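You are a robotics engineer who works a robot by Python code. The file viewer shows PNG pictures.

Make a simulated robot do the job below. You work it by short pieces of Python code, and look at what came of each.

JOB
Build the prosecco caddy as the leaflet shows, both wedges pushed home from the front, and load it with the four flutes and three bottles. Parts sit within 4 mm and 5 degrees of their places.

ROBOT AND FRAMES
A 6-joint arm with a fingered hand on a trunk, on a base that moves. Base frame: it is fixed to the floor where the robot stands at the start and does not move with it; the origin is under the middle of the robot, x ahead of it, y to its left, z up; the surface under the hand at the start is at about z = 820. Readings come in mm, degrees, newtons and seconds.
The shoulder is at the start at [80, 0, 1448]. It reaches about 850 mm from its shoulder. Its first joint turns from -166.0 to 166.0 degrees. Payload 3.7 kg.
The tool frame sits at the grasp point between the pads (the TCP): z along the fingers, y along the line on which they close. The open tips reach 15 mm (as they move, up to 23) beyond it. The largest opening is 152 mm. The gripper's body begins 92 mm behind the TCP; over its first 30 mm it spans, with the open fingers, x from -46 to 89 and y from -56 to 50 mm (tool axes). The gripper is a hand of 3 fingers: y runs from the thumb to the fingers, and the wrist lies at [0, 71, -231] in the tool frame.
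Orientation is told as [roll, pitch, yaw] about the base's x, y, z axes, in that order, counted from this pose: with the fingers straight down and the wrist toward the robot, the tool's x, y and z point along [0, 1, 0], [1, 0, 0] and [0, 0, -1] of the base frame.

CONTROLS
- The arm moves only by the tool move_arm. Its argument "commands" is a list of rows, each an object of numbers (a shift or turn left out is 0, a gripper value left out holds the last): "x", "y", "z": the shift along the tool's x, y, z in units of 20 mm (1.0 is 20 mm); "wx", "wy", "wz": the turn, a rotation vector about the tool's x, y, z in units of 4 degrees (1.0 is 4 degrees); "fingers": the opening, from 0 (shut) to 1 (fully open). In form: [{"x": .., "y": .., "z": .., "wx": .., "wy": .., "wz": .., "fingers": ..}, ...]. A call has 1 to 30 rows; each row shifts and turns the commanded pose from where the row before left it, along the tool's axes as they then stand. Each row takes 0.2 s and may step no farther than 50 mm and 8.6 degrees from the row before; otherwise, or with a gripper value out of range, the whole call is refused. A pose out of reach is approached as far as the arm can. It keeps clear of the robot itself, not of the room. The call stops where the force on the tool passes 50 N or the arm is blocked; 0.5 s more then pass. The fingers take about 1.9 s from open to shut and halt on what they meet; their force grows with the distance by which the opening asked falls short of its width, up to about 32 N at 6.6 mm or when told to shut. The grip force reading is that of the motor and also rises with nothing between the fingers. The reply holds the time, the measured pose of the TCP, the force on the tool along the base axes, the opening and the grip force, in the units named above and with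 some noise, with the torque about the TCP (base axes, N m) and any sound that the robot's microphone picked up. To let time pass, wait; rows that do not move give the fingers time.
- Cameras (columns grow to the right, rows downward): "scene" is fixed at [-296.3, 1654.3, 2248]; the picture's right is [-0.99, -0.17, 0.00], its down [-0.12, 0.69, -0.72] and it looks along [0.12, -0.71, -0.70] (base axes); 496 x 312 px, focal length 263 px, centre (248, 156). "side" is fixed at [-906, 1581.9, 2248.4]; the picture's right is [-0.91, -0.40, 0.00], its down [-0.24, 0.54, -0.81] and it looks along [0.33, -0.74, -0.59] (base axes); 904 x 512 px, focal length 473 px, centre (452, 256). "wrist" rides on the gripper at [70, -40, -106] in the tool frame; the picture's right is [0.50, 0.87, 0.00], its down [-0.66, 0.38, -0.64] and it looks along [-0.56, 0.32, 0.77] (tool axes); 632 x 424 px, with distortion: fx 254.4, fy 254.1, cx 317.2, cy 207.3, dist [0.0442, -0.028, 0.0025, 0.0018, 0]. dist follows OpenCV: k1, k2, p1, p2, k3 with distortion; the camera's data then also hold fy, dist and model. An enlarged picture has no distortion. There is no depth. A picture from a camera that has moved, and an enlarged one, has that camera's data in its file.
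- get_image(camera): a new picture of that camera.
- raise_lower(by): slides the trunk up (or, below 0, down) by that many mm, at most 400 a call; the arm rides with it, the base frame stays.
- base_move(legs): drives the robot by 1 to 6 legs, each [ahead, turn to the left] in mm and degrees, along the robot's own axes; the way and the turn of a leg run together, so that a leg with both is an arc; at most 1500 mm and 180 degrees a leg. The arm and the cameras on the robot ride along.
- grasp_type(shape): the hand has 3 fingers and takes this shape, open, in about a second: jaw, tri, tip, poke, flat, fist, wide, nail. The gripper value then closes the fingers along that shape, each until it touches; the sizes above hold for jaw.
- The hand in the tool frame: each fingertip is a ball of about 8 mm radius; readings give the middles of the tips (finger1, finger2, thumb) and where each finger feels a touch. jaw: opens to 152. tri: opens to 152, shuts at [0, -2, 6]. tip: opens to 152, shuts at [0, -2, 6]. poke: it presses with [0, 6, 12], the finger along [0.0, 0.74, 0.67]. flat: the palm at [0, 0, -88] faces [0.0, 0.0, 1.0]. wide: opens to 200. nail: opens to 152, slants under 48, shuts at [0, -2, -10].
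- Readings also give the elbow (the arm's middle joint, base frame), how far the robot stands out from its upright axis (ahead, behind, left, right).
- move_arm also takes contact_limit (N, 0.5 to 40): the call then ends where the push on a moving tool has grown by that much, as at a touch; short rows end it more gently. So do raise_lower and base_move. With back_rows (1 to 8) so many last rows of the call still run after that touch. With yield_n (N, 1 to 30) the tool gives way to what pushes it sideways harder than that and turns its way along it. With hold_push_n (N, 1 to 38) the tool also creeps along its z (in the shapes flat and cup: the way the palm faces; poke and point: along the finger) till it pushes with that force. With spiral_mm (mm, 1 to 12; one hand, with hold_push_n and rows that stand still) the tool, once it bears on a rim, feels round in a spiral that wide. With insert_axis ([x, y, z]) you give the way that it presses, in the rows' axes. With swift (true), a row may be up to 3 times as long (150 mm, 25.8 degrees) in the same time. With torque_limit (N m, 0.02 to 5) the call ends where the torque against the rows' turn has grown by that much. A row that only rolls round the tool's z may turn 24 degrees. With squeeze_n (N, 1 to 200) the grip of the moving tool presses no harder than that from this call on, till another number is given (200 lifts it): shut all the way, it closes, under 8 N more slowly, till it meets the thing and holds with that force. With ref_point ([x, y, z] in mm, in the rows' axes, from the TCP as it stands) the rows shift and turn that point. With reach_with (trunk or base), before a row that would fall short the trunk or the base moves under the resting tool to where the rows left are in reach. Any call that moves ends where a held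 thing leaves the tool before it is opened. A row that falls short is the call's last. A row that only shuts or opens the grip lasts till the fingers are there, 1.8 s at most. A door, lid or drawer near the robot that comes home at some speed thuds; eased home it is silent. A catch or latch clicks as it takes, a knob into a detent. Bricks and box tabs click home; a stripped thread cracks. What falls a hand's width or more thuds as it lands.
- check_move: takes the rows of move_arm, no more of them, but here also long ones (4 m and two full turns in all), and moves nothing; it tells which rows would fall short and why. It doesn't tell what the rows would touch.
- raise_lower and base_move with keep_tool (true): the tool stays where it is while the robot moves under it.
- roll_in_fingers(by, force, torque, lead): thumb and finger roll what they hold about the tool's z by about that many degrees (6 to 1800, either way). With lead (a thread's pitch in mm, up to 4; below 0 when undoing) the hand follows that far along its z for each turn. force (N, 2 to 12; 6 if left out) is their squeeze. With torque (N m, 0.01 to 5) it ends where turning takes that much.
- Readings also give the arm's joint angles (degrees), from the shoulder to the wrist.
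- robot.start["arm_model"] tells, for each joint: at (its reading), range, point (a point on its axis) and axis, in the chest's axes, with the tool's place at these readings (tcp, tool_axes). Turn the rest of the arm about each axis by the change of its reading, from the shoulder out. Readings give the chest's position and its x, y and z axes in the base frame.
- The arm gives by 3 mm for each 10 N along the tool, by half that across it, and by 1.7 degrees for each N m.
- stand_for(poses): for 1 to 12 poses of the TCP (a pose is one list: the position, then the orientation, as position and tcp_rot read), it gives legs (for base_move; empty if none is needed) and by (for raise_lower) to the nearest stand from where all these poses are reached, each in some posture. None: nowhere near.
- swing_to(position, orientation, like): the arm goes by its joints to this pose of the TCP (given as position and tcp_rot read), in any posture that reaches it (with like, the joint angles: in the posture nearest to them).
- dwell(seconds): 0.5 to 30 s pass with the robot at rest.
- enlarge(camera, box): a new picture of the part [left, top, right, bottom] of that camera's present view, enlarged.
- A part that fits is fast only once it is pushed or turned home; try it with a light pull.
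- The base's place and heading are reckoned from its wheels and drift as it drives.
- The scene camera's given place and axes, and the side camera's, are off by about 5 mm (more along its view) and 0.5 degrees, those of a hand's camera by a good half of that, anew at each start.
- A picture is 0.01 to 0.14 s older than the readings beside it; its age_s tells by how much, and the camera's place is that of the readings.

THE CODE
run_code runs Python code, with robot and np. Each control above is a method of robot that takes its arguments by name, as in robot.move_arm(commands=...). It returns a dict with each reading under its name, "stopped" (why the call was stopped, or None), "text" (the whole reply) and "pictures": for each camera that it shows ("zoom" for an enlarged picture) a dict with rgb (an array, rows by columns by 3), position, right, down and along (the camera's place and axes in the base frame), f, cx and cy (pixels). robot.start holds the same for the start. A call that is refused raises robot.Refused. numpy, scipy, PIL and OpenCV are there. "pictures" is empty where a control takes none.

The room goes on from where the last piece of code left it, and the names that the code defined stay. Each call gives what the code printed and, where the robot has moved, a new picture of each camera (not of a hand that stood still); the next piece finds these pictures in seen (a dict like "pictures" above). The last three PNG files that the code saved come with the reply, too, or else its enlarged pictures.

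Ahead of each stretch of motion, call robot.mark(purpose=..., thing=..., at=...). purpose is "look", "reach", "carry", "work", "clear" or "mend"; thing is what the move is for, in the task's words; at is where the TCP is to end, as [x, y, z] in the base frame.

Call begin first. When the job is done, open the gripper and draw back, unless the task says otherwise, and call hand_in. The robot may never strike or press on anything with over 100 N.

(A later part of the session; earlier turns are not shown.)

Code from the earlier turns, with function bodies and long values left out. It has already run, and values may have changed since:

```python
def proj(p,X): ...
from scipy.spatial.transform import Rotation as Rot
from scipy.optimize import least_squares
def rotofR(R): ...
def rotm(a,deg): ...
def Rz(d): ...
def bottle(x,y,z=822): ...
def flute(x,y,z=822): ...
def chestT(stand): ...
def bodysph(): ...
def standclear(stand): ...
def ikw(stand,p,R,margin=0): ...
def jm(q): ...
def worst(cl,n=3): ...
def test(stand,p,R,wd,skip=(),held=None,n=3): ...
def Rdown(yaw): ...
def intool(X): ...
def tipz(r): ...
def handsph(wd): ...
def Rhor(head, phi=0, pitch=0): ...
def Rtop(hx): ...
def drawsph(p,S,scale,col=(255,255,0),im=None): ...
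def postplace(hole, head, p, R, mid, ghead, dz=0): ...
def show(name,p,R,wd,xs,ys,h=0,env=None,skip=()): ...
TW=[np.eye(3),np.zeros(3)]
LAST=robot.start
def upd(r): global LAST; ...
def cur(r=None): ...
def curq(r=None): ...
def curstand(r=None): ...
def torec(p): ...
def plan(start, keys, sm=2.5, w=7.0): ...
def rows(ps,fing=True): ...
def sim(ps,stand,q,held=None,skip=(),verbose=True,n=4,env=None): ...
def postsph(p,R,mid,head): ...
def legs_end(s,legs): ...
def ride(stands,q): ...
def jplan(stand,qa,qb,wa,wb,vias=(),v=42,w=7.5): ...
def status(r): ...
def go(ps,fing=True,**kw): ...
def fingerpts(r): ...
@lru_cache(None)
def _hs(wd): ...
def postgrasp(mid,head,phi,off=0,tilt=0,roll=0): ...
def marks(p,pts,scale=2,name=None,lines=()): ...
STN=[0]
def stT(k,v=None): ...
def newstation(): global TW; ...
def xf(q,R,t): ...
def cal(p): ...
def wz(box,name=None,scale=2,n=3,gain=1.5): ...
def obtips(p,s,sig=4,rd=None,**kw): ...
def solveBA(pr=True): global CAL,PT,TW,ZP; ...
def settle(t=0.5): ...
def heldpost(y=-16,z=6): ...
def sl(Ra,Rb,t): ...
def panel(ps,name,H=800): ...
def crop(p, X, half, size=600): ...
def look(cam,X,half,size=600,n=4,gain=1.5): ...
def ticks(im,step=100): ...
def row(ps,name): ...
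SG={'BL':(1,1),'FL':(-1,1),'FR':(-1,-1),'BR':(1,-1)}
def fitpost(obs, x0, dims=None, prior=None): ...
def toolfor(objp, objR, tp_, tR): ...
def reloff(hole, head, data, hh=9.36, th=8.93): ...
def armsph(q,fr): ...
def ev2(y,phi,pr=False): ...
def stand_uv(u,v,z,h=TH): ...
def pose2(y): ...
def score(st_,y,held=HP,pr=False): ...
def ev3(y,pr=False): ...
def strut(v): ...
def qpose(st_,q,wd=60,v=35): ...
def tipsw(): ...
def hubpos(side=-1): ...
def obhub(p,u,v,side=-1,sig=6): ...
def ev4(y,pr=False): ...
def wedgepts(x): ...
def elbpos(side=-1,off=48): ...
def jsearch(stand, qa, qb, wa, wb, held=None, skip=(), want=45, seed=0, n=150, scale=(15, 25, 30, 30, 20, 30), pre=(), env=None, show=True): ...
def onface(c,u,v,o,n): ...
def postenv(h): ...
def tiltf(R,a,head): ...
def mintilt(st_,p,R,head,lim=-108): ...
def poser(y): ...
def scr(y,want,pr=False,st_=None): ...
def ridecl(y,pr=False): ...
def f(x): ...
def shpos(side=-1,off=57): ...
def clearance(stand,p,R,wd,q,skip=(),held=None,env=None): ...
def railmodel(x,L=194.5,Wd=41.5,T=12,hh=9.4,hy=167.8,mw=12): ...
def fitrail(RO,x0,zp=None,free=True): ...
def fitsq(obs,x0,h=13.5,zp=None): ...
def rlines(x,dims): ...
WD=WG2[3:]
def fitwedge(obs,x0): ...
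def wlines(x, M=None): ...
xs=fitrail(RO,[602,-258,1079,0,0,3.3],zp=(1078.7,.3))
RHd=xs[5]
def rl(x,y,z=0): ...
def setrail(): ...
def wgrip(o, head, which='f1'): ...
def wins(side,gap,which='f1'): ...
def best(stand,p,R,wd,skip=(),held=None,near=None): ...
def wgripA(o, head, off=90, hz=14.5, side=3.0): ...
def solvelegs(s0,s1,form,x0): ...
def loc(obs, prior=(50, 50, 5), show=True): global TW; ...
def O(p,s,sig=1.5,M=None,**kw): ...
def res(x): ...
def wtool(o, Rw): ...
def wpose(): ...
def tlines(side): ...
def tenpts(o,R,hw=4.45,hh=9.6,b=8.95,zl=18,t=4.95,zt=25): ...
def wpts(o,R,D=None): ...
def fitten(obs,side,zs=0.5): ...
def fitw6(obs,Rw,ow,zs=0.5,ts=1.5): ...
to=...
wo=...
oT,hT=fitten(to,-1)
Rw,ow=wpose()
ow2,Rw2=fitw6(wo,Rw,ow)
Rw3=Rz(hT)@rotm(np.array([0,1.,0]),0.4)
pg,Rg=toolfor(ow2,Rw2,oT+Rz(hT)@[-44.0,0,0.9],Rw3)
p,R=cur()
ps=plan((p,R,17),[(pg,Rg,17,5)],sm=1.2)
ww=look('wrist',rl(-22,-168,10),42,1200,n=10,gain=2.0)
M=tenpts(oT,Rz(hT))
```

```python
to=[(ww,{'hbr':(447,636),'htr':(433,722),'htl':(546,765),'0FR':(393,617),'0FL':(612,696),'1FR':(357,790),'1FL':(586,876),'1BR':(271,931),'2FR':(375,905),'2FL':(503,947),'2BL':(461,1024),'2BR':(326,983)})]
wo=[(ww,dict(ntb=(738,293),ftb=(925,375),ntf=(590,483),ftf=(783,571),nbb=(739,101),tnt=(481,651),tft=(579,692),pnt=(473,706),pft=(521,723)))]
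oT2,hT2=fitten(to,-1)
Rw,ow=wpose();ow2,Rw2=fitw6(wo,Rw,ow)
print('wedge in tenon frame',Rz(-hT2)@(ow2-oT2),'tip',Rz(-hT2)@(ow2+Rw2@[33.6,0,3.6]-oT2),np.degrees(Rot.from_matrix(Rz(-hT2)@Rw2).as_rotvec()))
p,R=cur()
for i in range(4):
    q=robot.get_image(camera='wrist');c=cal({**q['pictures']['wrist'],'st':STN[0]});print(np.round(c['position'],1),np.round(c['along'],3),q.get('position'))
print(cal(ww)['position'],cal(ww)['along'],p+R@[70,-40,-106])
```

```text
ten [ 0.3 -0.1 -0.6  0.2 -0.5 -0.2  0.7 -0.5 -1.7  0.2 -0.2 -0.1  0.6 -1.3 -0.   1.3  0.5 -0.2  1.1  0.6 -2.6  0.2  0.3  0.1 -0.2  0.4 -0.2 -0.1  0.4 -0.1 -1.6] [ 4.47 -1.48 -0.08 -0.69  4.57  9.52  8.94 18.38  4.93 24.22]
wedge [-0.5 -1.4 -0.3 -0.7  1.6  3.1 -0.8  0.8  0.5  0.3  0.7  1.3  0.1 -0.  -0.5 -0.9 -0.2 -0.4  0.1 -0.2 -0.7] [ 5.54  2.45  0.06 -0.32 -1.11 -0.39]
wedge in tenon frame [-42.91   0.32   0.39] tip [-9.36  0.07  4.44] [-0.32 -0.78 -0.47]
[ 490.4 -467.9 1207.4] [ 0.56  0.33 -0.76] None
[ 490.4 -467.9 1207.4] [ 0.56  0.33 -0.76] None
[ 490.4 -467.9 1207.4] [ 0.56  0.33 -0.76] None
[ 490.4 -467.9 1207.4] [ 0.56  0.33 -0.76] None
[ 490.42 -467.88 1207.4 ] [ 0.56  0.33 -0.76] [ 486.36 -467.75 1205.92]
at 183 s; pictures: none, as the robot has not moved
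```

```python
p,R=cur();d=Rz(hT2)@[15,0,0]
ps=plan((p,R,17),[(p+d,R,17,3)],sm=0.5)
robot.mark(purpose='work',thing='wedge',at=torec(p+d))
r=go(ps,fing=False,contact_limit=3.5);settle();print(LAST['touch'],LAST['mean force'])
ww=look('wrist',rl(-14,-168,10),42,1200,n=8,gain=2.0);row([ww],'a.png')
```

```text
stop: None | p [ 571.5 -426.3 1101.2] rot [-0.5  0.3 90.6] w 17.5 g 7.9 F [-1.0, 0.1, 2.3] T [0.0, 0.0, 0.0] q [ 105.   55.   48.  -16.  -66. -155.] stand [ 278.6  108.7   39.  1474.3]
  err [-0.3  0.4  0.8] [-0.1 -0.   0. ]
stop: None | p [ 571.5 -426.2 1101. ] rot [-0.6  0.2 90.7] w 18.0 g 7.1 F [-0.7, 0.2, 2.4] T [-0.03, -0.02, -0.02] q [ 105.   55.   48.  -16.  -66. -155.] stand [ 278.6  108.7   39.  1474.3]
[[7.3, 5.2, 5.9], [-9.7, 3.6, 6.2], [-0.1, -11.1, 5.1]] [-0.6, -0.23, 2.36]
at 185 s; pictures: scene, wrist, side, a.png
```

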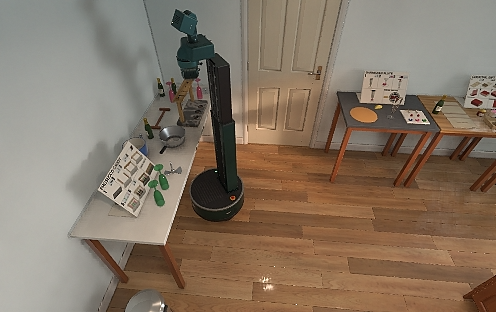

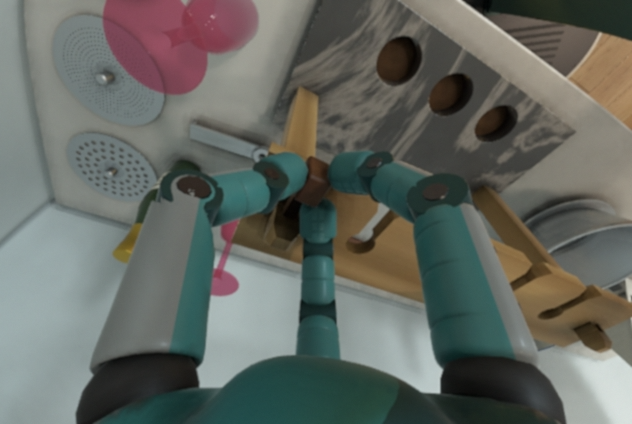

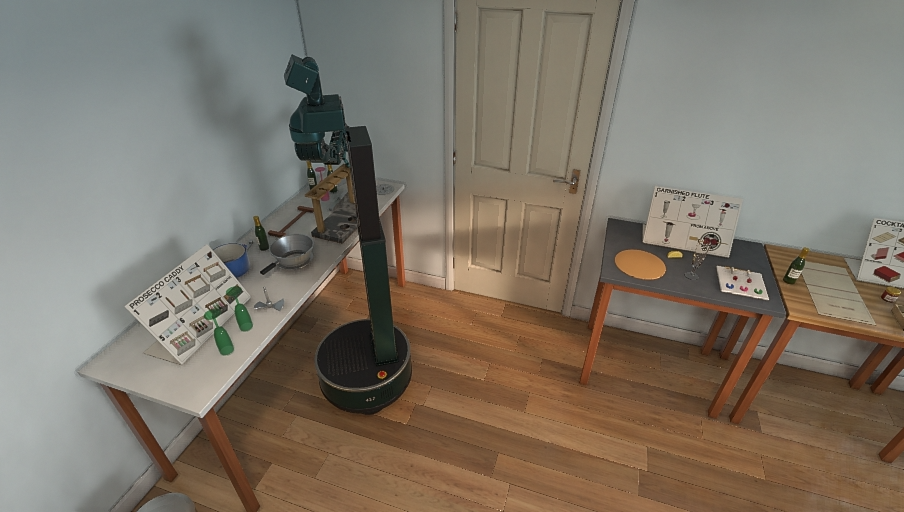

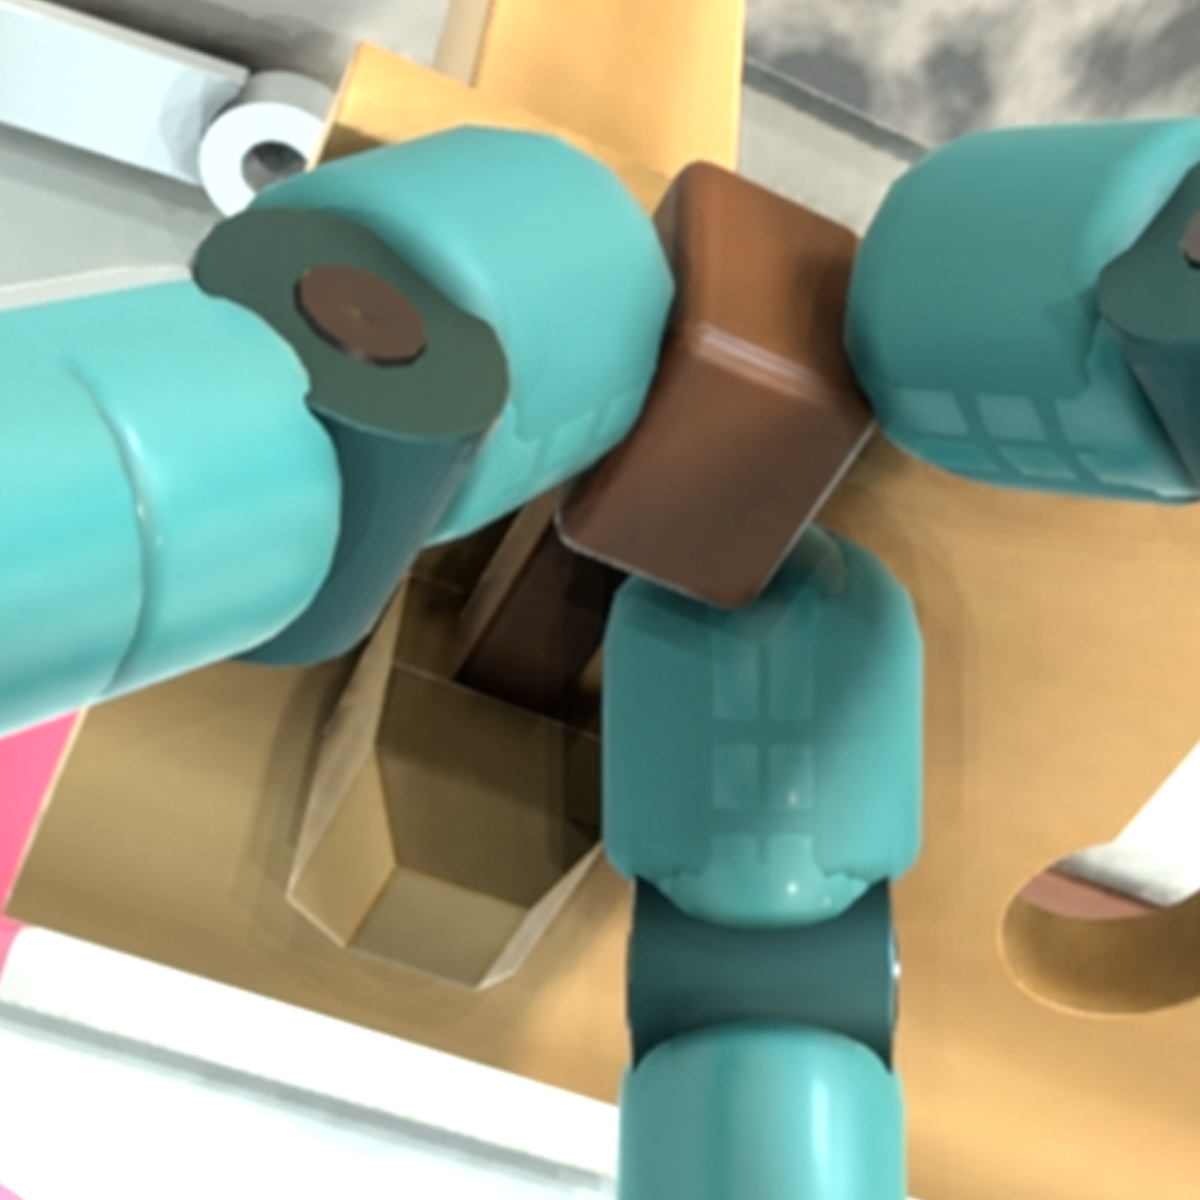

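```python
to=[(ww,{'0FR':(410,575),'1FR':(376,748),'1BR':(289,897),'2FR':(396,866),'2FL':(523,907),'2BL':(480,987),'2BR':(345,946),'htr':(453,681)})]
wo=[(ww,dict(ntb=(694,338),ftb=(878,419),ntf=(548,526),ftf=(739,615),nbb=(695,152)))]
oT2,hT2=fitten(to,-1)
Rw,ow=wpose();ow2,Rw2=fitw6(wo,Rw,ow)
print('wedge in tenon frame',Rz(-hT2)@(ow2-oT2),np.degrees(Rot.from_matrix(Rz(-hT2)@Rw2).as_rotvec()))
def railcheck(name='b.png'):
    a=look('side',rl(0,30,-20),200,900,n=6);b=look('scene',rl(0,30,-20),200,900,n=6);L=rlines(xs[:6],xs[6:])[:1]
    row([marks(a,{},1,lines=L),marks(b,{},1,lines=L)],name);return a,b
a,b=railcheck()
```

```text
ten [-0.1 -0.2 -0.4 -0.9  0.   0.5  0.3 -0.6  1.2  0.6 -2.1  0.3  0.8  0.2 -0.4  0.  -0.4 -0.5 -0.1 -0.6  0.5 -0.4 -1. ] [ 7.59 -1.62 -0.18  0.28  4.29  9.55  8.89 18.46  4.84 24.52]
wedge [-0.3 -0.9 -0.1 -0.   1.1  3.  -1.4  0.5  0.6 -0.7 -0.2 -0.6 -0.2] [ 3.18  0.53 -0.1  -0.86 -0.24 -1.22]
wedge in tenon frame [-33.71  -0.16   0.94] [-0.82  0.02 -2.17]
at 185 s; pictures: b.png
```

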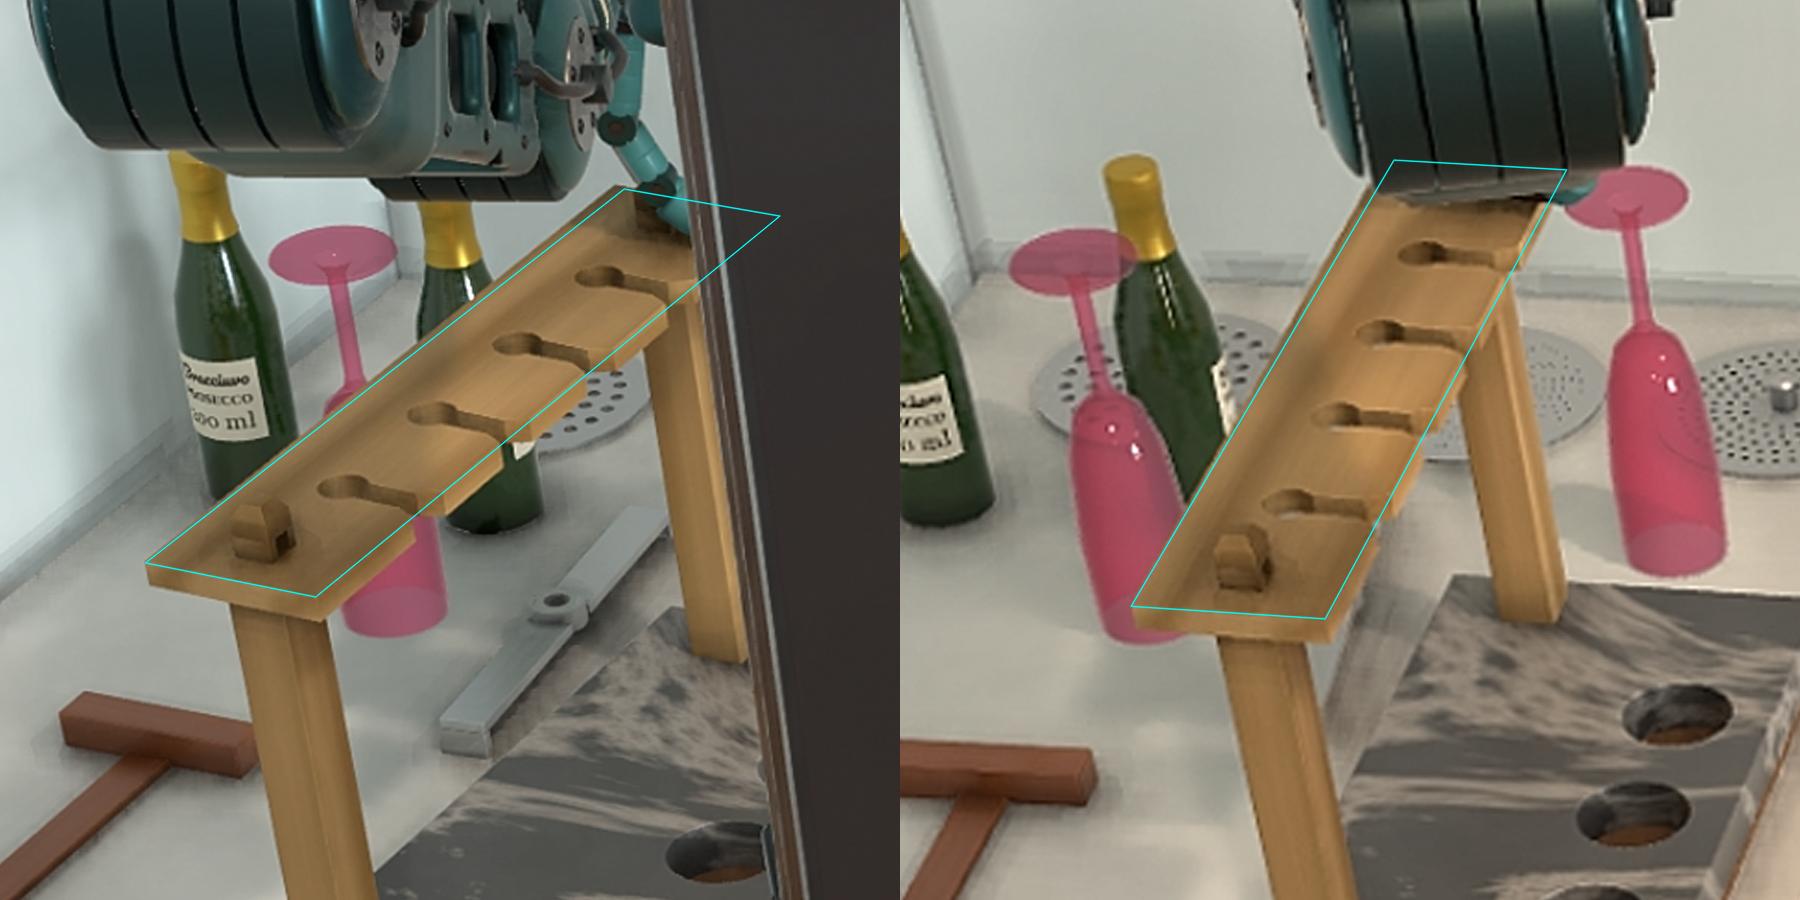

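```python
p,R=cur();d=Rz(hT2)@[5.5,0,0]
ps=[(p,R,17),(p+[0,0,0.7],R,17),(p+[0,0,0.7]+d/2,R,17),(p+[0,0,0.7]+d,R,17)]
r=go(ps,fing=False,contact_limit=3.5);settle();print(LAST['touch'],LAST['mean force'])
ww=look('wrist',rl(-8,-168,10),42,1200,n=8,gain=2.0);row([ww],'a.png');a,b=railcheck()
```

```text
stop: None | p [ 578.3 -425.8 1101.1] rot [-0.6  0.2 90.7] w 17.7 g 7.3 F [-0.7, -0.1, 0.7] T [0.0, -0.01, -0.02] q [ 104.   56.   47.  -16.  -65. -154.] stand [ 278.9  108.6   39.  1474.3]
  err [ 1.3  0.1 -0.6] [0. 0. 0.]
stop: None | p [ 578.  -425.8 1101. ] rot [-0.6  0.2 90.7] w 18.2 g 7.9 F [-0.4, 0.7, -0.2] T [0.03, -0.03, 0.03] q [ 104.   56.   47.  -16.  -65. -154.] stand [ 278.9  108.6   39.  1474.3]
[[9.0, 3.3, 6.5], [-10.9, 3.5, 6.4], [0.3, -10.0, 4.9]] [-0.3, 0.41, 0.26]
at 187 s; pictures: scene, wrist, side, a.png, b.png
```

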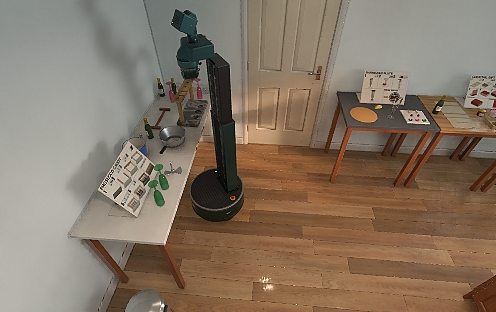

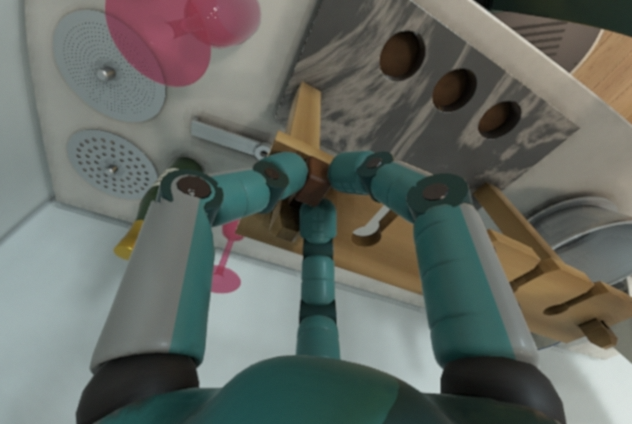

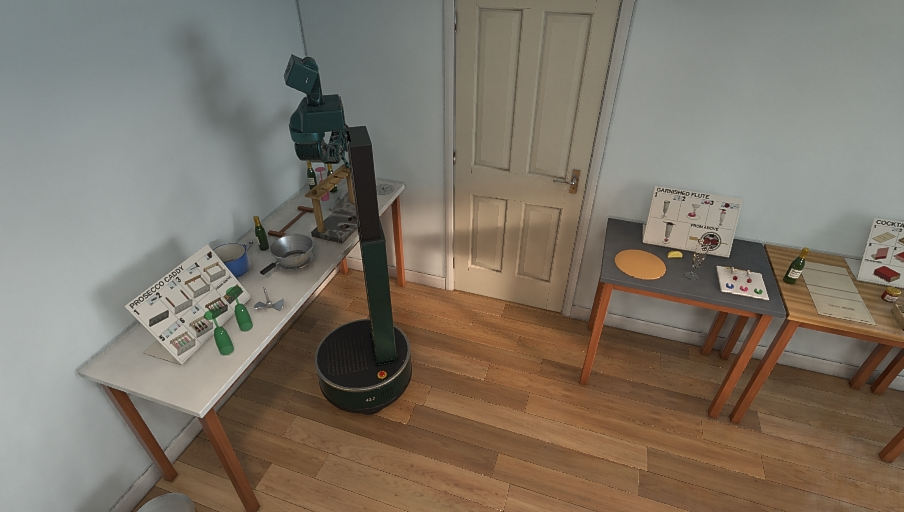

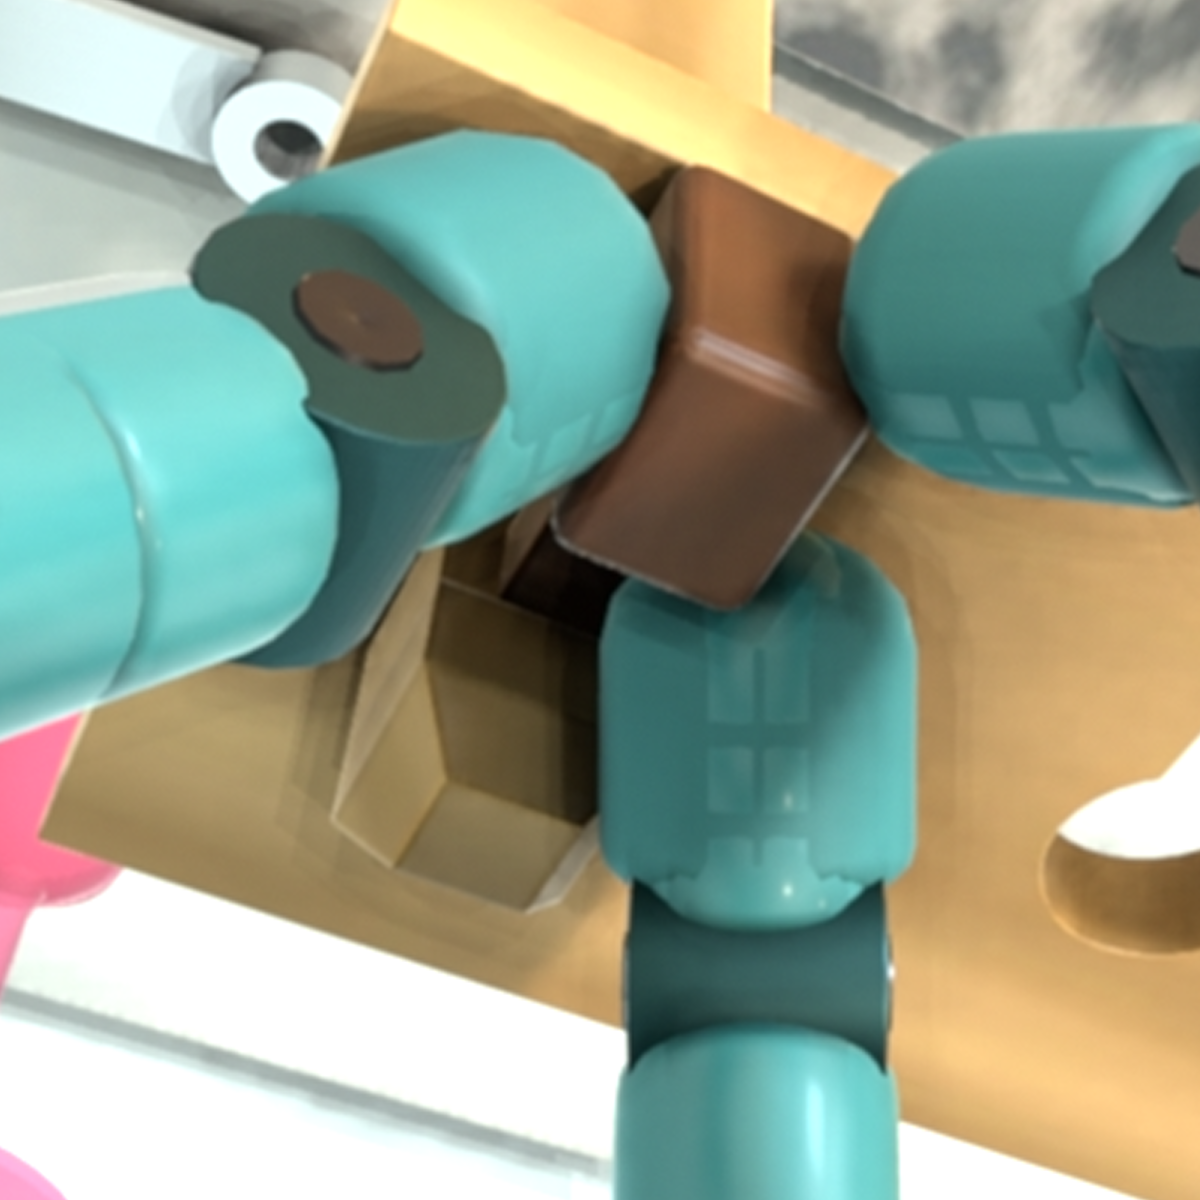

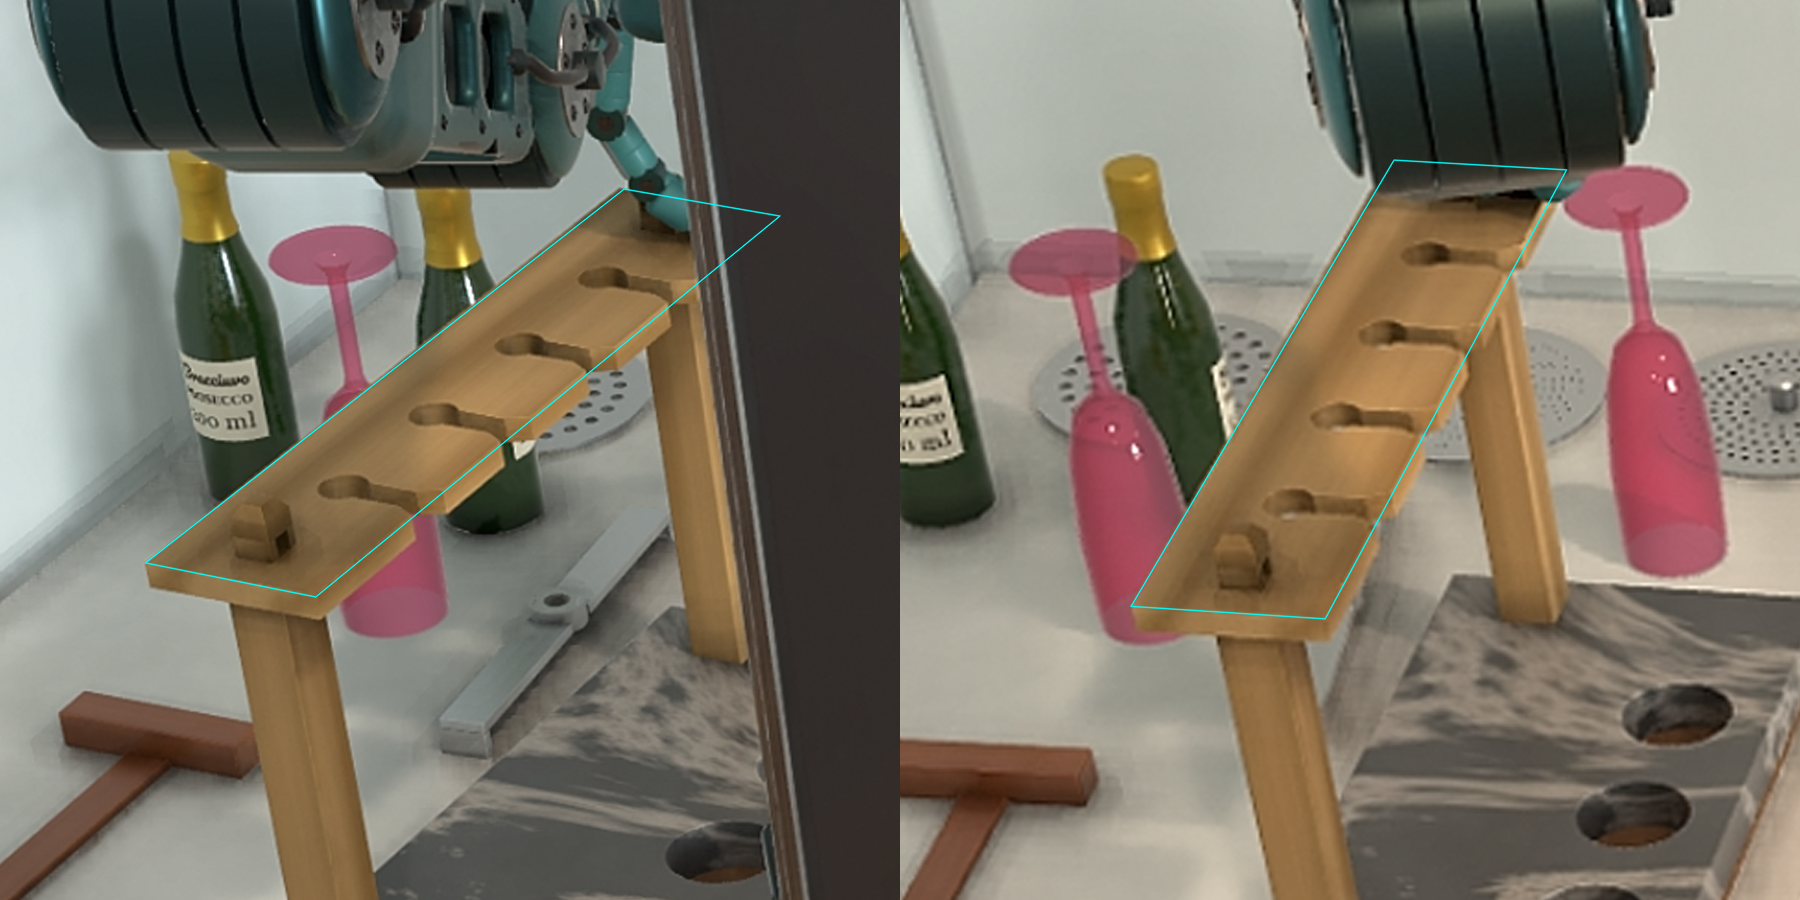

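```python
p,R=cur();F=Rz(RHd);p_rel=p.copy()
keys=[(p+F@[0,2.5,0.5],R,27,3),(p+F@[-3,4.5,0.5],R,36,4),(p+F@[-24,5,-2],R,36,9),(p+F@[-24.5,22.9,-4.5],R,36,8)]
ps=plan((p,R,17.5),keys,sm=0.7)
print(np.round([np.r_[F.T@(a-p),w] for a,_,w in ps],1))
robot.mark(purpose='reach',thing='wedge',at=torec(ps[-1][0]))
go(ps);settle();print(LAST['fingertips'],LAST.get('touch'))
ww=look('wrist',rl(-25,-168,10),50,1200,n=8,gain=2.0);row([ww],'a.png')
```

```text
[[  0.    0.    0.   17.5]
 [  0.    1.5   0.3  23.4]
 [ -1.8   3.7   0.5  32.4]
 [ -7.6   4.6  -0.   36. ]
 [-15.5   4.8  -1.   36. ]
 [-23.1   5.6  -2.   36. ]
 [-24.2  11.8  -3.   36. ]
 [-24.4  18.8  -3.9  36. ]
 [-24.5  22.9  -4.5  36. ]]
stop: None | p [ 554.6 -405.8 1098.5] rot [-0.7  0.1 90.5] w 37.4 g 0.1 F [0.3, 0.1, -0.4] T [-0.02, 0.01, 0.03] q [ 106.   48.   62.  -14.  -72. -158.] stand [ 279.1  108.3   39.  1474.3]
  err [ 2.4 -1.5  2. ] [ 0.1 -0.1 -0.2]
stop: None | p [ 554.5 -405.6 1098.4] rot [-0.7  0.1 90.5] w 37.4 g 0.0 F [-0.4, 0.0, 0.2] T [-0.02, -0.01, -0.02] q [ 106.   48.   62.  -14.  -72. -158.] stand [ 279.   108.5   39.  1474.3]
[[21.4, 12.9, 6.5], [-23.7, 13.4, 6.2], [-0.2, -25.7, 5.8]] None
at 189 s; pictures: scene, wrist, side, a.png
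```

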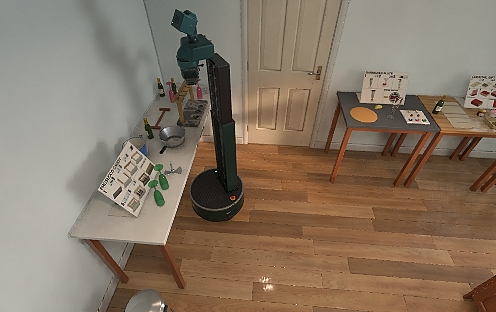

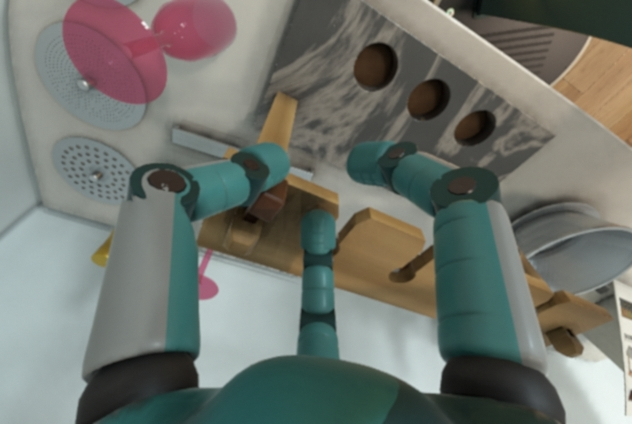

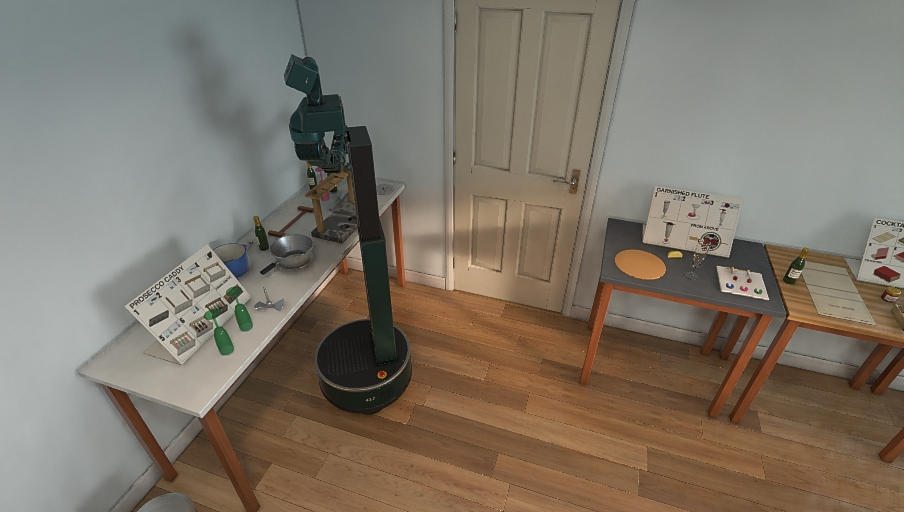

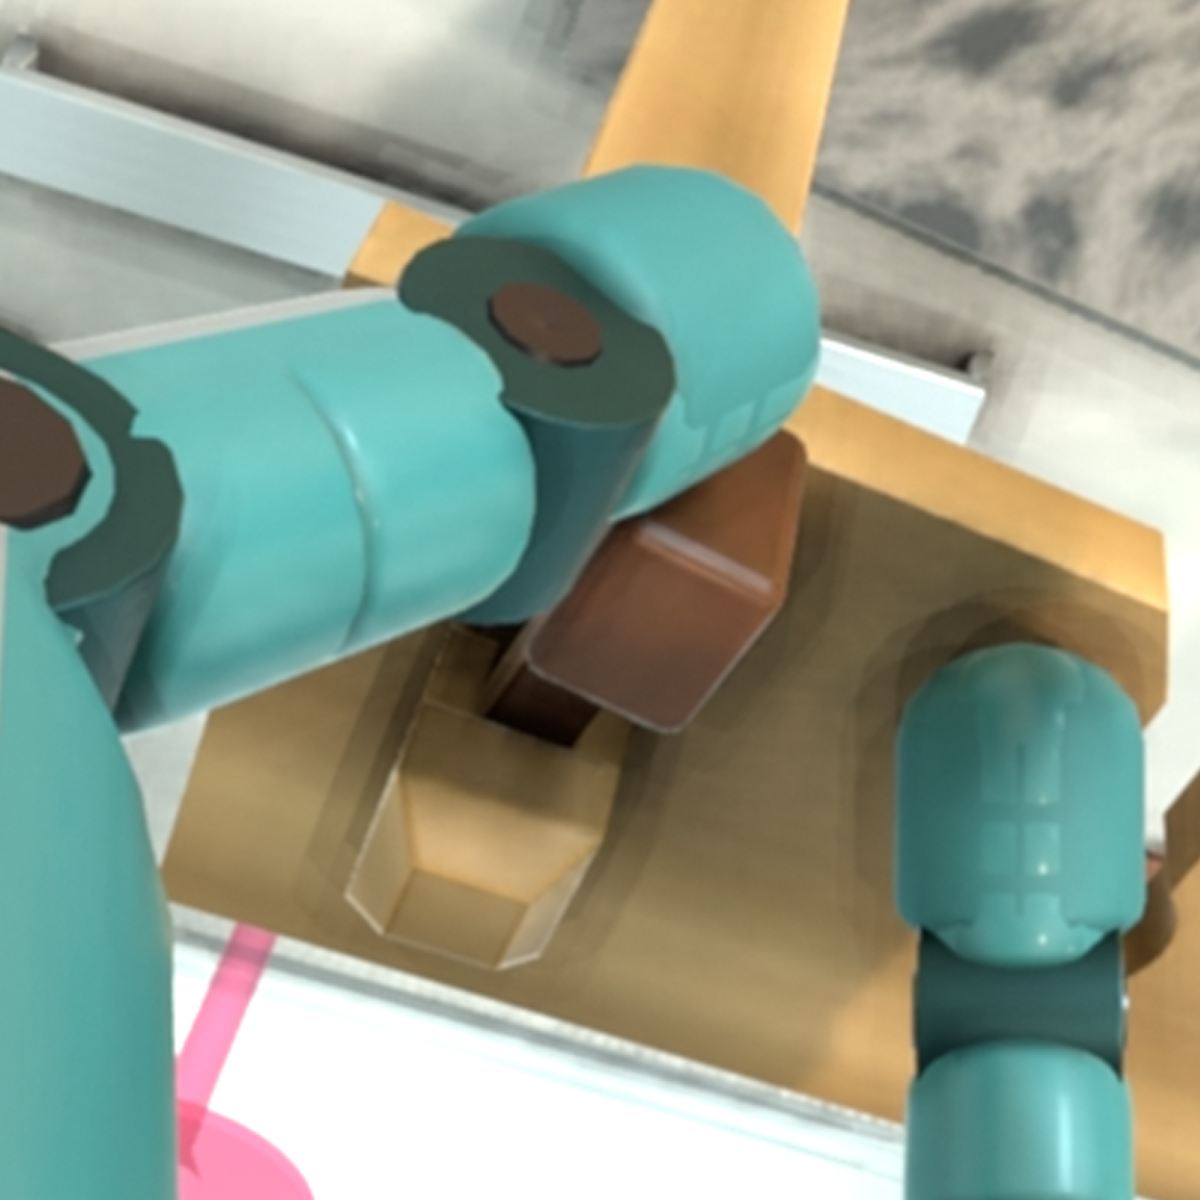

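```python
def camtool(pic):
    # tool pose implied by a wrist picture (world frame, with the present station)
    r=np.array([0.5,0.866,0]);a=np.array([-0.557,0.321,0.766]);d=np.cross(a,r)
    raw=robot.get_image(camera='wrist')['pictures']['wrist']
    R=np.stack([raw['right'],raw['down'],raw['along']],1)@np.stack([r,d,a],1).T;u,_,vt=np.linalg.svd(R);R=u@vt
    p=raw['position']-R@[70,-40,-106];return TW[0]@p+TW[1],TW[0]@R
to=[(ww,{'htr':(484,718),'htl':(576,748),'1FR':(399,773),'1FL':(601,838),'1BR':(346,897),'2FR':(415,870),'2FL':(526,905),'2BL':(497,968),'2BR':(384,933),'0FR':(452,628)})]
wo=[(ww,dict(ntb=(630,530),ftb=(787,596),ntf=(519,668),ftf=(678,741),fbb=(809,445)))]
oT2,hT2=fitten(to,-1)
ow2,Rw2=fitw6(wo,Rz(hT2),oT2+Rz(hT2)@[-25,0,0])
print('wedge in tenon frame',Rz(-hT2)@(ow2-oT2),np.degrees(Rot.from_matrix(Rz(-hT2)@Rw2).as_rotvec()))
pc,Rc_=camtool(ww);print(pc-cur()[0],rotofR(Rc_))
print('thumb in tenon frame',Rz(-hT2)@(pc+Rc_@[0,-26.2,6]-oT2))
```

```text
ten [-2.  -0.7 -1.4  0.2 -0.  -0.4  0.4  0.6  0.3 -0.2  0.2 -0.3  0.6 -0.  -0.8  0.4  0.6  0.9  0.4 -0.2 -0.1 -0.4 -0.1 -0.   0.7 -0.3 -0.9] [ 2.34 -0.95 -0.07  0.17  4.32  9.53  8.95 18.65  4.85 24.56]
wedge [ 0.6 -0.8 -0.9  0.7  1.9  1.1 -1.1 -0.2  0.  -0.7  0.   0.2 -0.1] [-1.59  3.43  0.02  0.25 -0.12 -7.17]
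wedge in tenon frame [-26.38   3.52   0.02] [ 0.24 -0.13 -7.17]
[-1.5   0.22  1.15] [-0.69  0.14 90.68]
thumb in tenon frame [-59.44  -1.19  14.92]
at 189 s; pictures: none, as the robot has not moved
```

```python
p,R=cur();F=Rz(hT2);th0=np.array([-59.4,-1.2,14.9]);p_push0=p.copy()
way=[(-57.5,3,13),(-55,5,11.8),(-52,4.8,11.5),(-49,3.4,11.5),(-46,2,11.5),(-43,1,11.5),(-40,.3,11.5),(-37,0,11.5),(-34,0,11.5),(-31,0,11.5),(-28,0,11.5),(-25,0,11.5)]
ps=[(p,R,36)]+[(p+F@(np.array(w)-th0),R,36) for w in way]
robot.mark(purpose='work',thing='wedge',at=torec(ps[-3][0]))
r=go(ps,fing=False,contact_limit=6);print(r['text']);settle();print(LAST['fingertips'],LAST.get('touch'),LAST['mean force'],F.T@(cur()[0]-p)+th0)
ww=look('wrist',rl(-8,-168,10),50,1200,n=8,gain=2.0);row([ww],'a.png');a,b=railcheck()
```

```text
stop: stopped in row 10: the force on the tool changed by as much as was asked; the commanded pose now lies on the row's line, as far along as the tool got | p [ 572.3 -402.1 1096. ] rot [-0.4  0.2 90.5] w 37.4 g 0.0 F [-3.4, 0.2, 2.0] T [0.08, 0.01, -0.1] q [ 104.   49.   59.  -16.  -71. -155.] stand [ 278.4  109.    39.  1474.3]
  err [-16.5   0.2   1. ] [-0.1  0.3 -0. ]
time_s: 191.7
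position: [586.0, -400.0, 1096.0]
tcp_rot: [-0.4, 0.2, 89.2]
wrist_force: [-3.4, 0.2, 2.0]
ft_torque: [0.08, 0.01, -0.1]
width: 37.4
grip_force: 0.0
shape: jaw
fingertips: [[21.4, 12.9, 6.5], [-21.9, 13.2, 6.6], [-0.2, -25.7, 5.8]]
touch: [-, [-19.4, 16.7, 15.1], [-4.8, -27.5, 15.3]]
joint angles: [103.8, 49.0, 0.0, 59.0, -16.2, -71.2, -155.0]
elbow: [481.6, -91.2, 1275.1]
joints allow a turn about the tool's z of: [50.0, -10.0]
trunk travel left (down, up): [-835.0, 5.0]
robot x, y, heading: [300.0, 116.2, 37.9]
stands out: [268.0, 268.0, 304.0, 643.0]
chest position: [304.0, 117.7, 1474.3]
chest axes: [[0.7916, 0.611, 0.0002], [-0.611, 0.7916, -0.0004], [-0.0004, 0.0002, 1.0]]
stopped in row 10: the force on the tool changed by as much as was asked; the commanded pose now lies on the row's line, as far along as the tool got
stop: None | p [ 572.3 -401.9 1096.5] rot [-0.3  0.2 90.4] w 35.9 g 0.2 F [-3.2, 0.5, 1.7] T [0.04, 0.05, -0.09] q [ 104.   49.   59.  -16.  -71. -155.] stand [ 277.4  109.4   39.  1474.2]
[[21.4, 12.9, 6.5], [-22.5, 13.0, 5.6], [-0.2, -25.7, 5.8]] [None, [-18.9, 16.7, 15.1], [-5.7, -27.8, 14.9]] [-3.22, 0.35, 1.61] [-41.49   1.43  13.  ]
at 192 s; pictures: scene, wrist, side, a.png, b.png
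```

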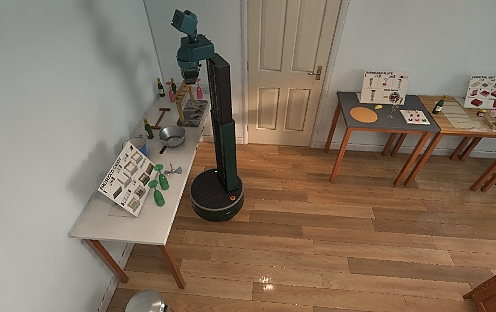

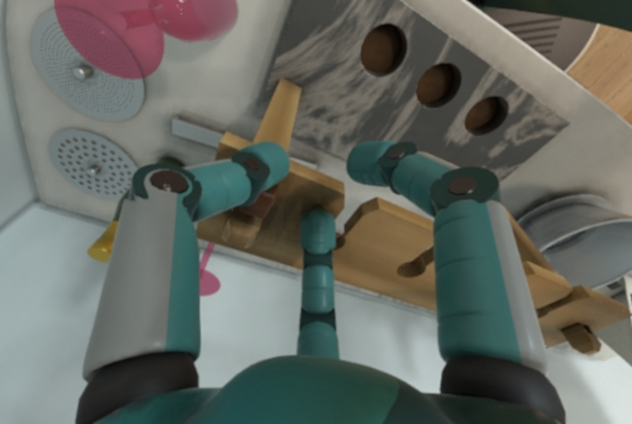

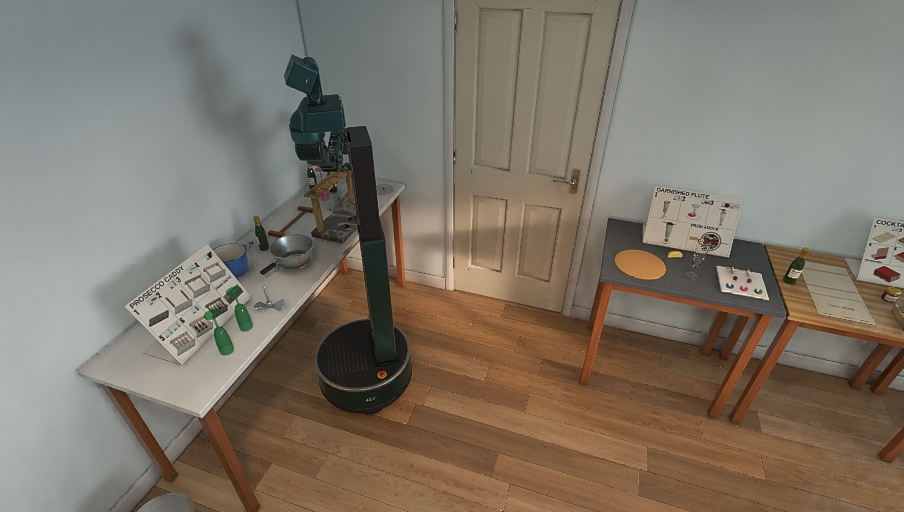

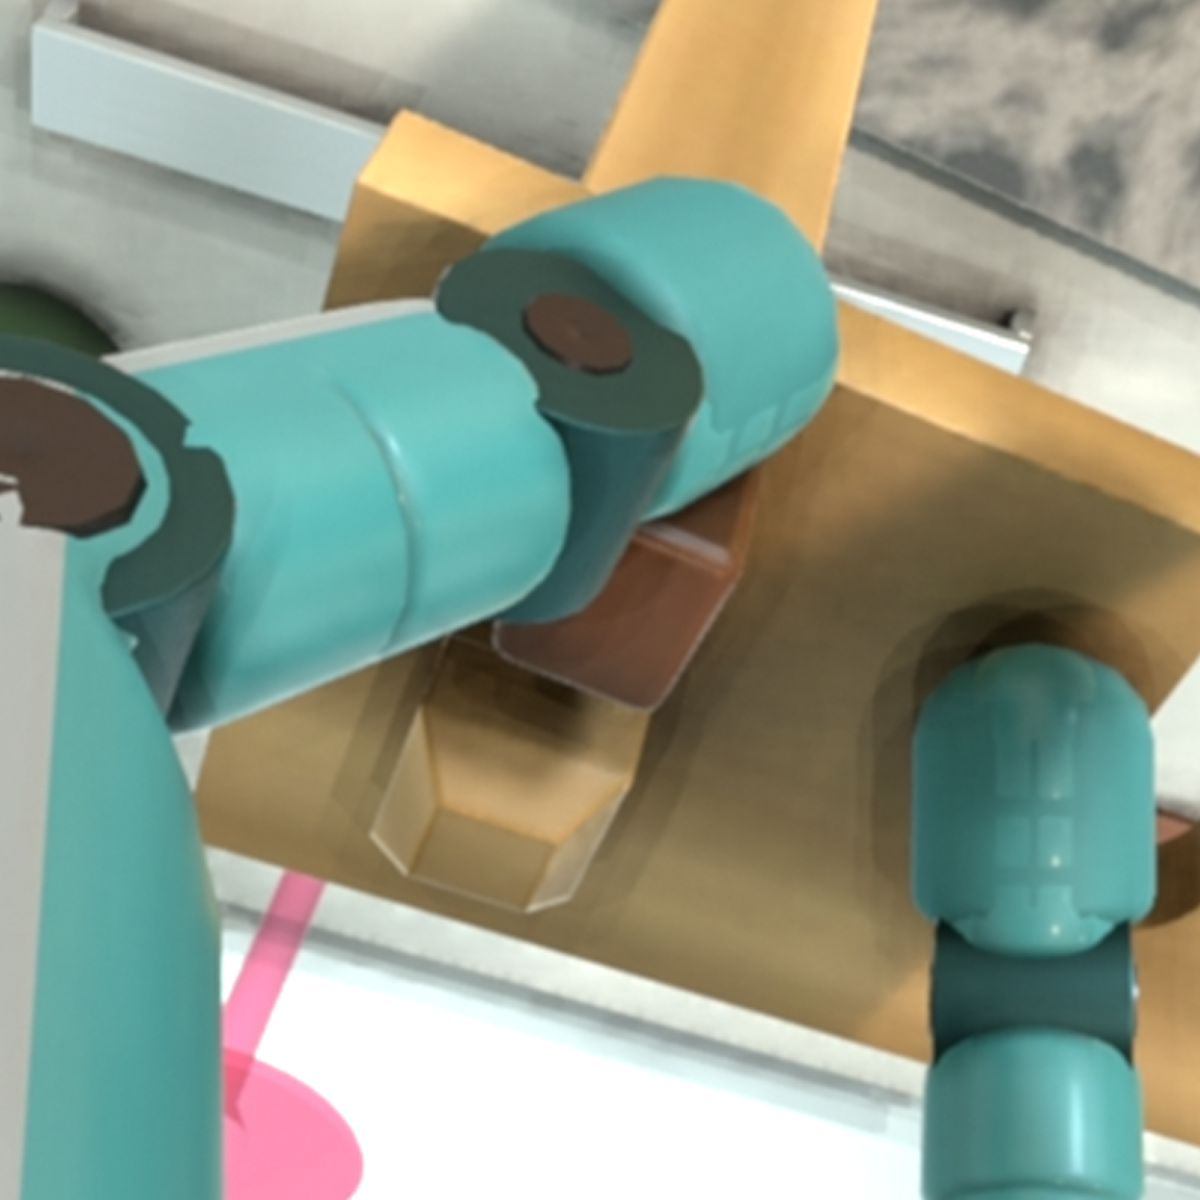

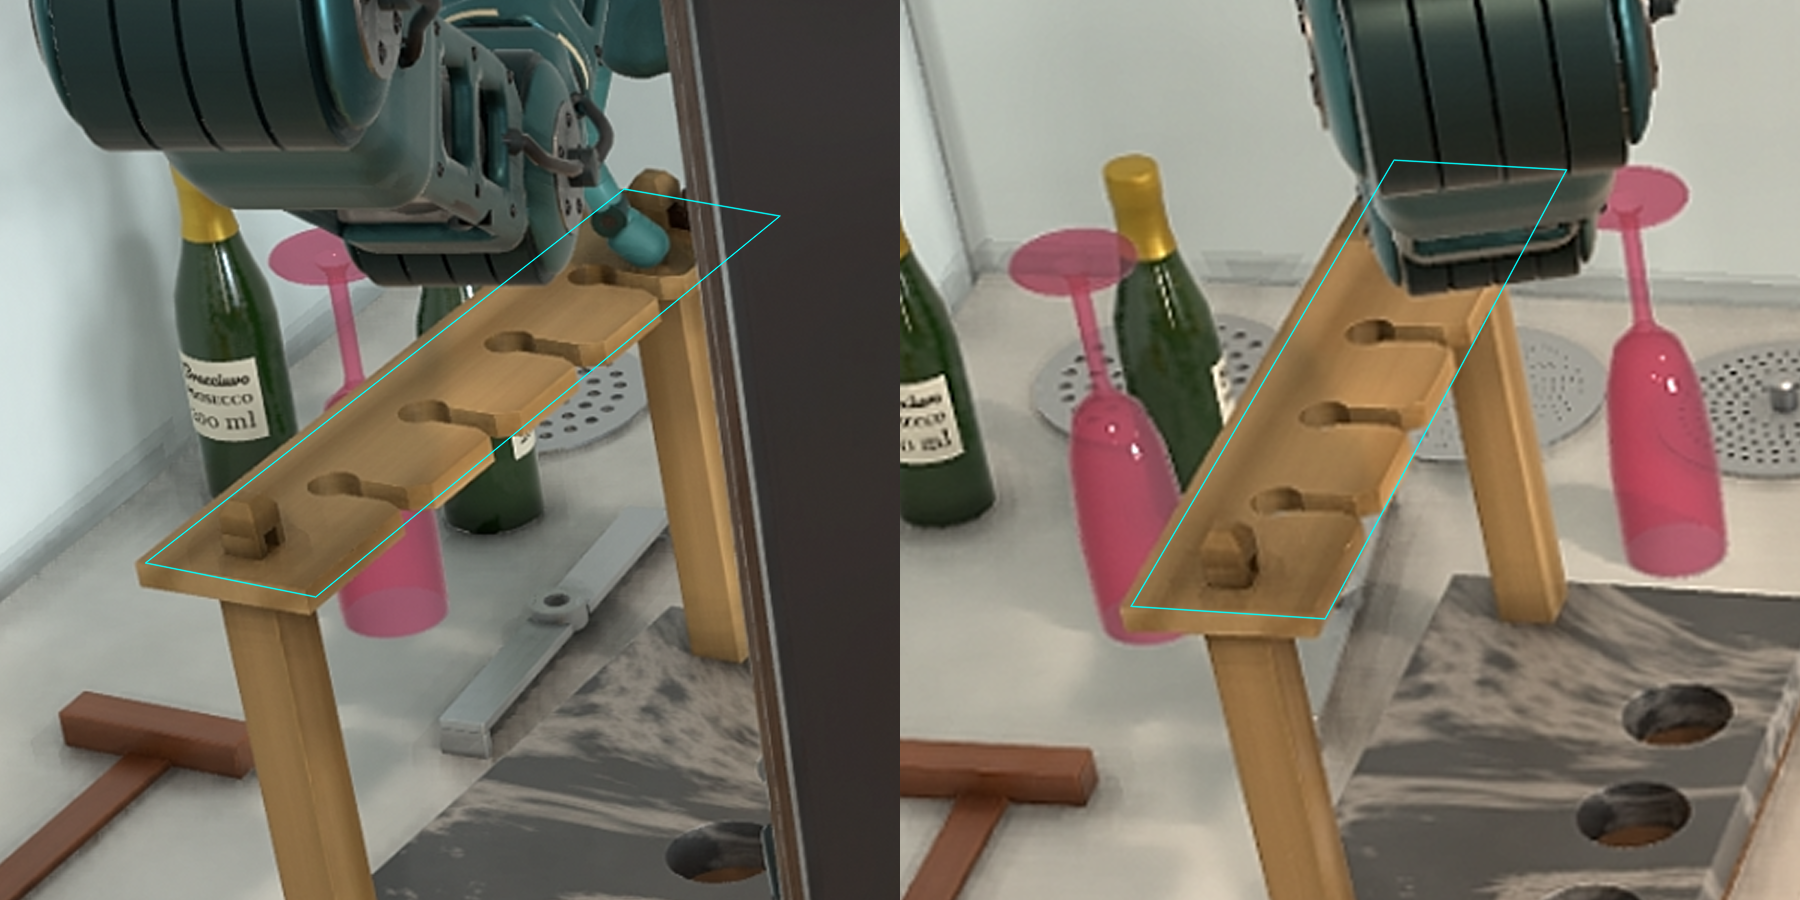

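```python
to=[(ww,{'1FR':(423,712),'1FL':(632,775),'1BR':(370,837),'2FR':(440,808),'2FL':(556,846),'2BL':(526,910),'2BR':(409,874)})]
wo=[(ww,dict(ftb=(746,567),ntf=(486,648),ftf=(652,716)))]
oT3,hT3=fitten(to,-1)
ow2,Rw2=fitw6(wo,Rz(hT3),oT3+Rz(hT3)@[-20,0,0],zs=0.2,ts=0.3)
print('wedge in tenon frame',Rz(-hT3)@(ow2-oT3),np.degrees(Rot.from_matrix(Rz(-hT3)@Rw2).as_rotvec()))
pc,Rc_=camtool(ww)
print('thumb in tenon frame',Rz(-hT3)@(pc+Rc_@[0,-26.2,6]-oT3))
```

```text
ten [-0.1 -2.4  0.2  0.5  0.3  0.5 -0.  -0.6 -0.1 -0.7 -1.2  0.8  0.4  1.1 -0.2  0.   0.  -0.4  0.7 -0.4 -0.6] [10.67 -0.83 -0.11  0.13  4.45  9.6   8.91 18.68  4.82 24.72]
wedge [-0.1 -0.1  1.8  0.3 -1.4 -0.3  0.   0.   0. ] [ 0.75  0.93  0.01  0.    0.   -5.89]
wedge in tenon frame [-19.2    0.88   0.01] [ 0.    0.   -5.89]
thumb in tenon frame [-48.5    1.72  11.8 ]
at 192 s; pictures: none, as the robot has not moved
```

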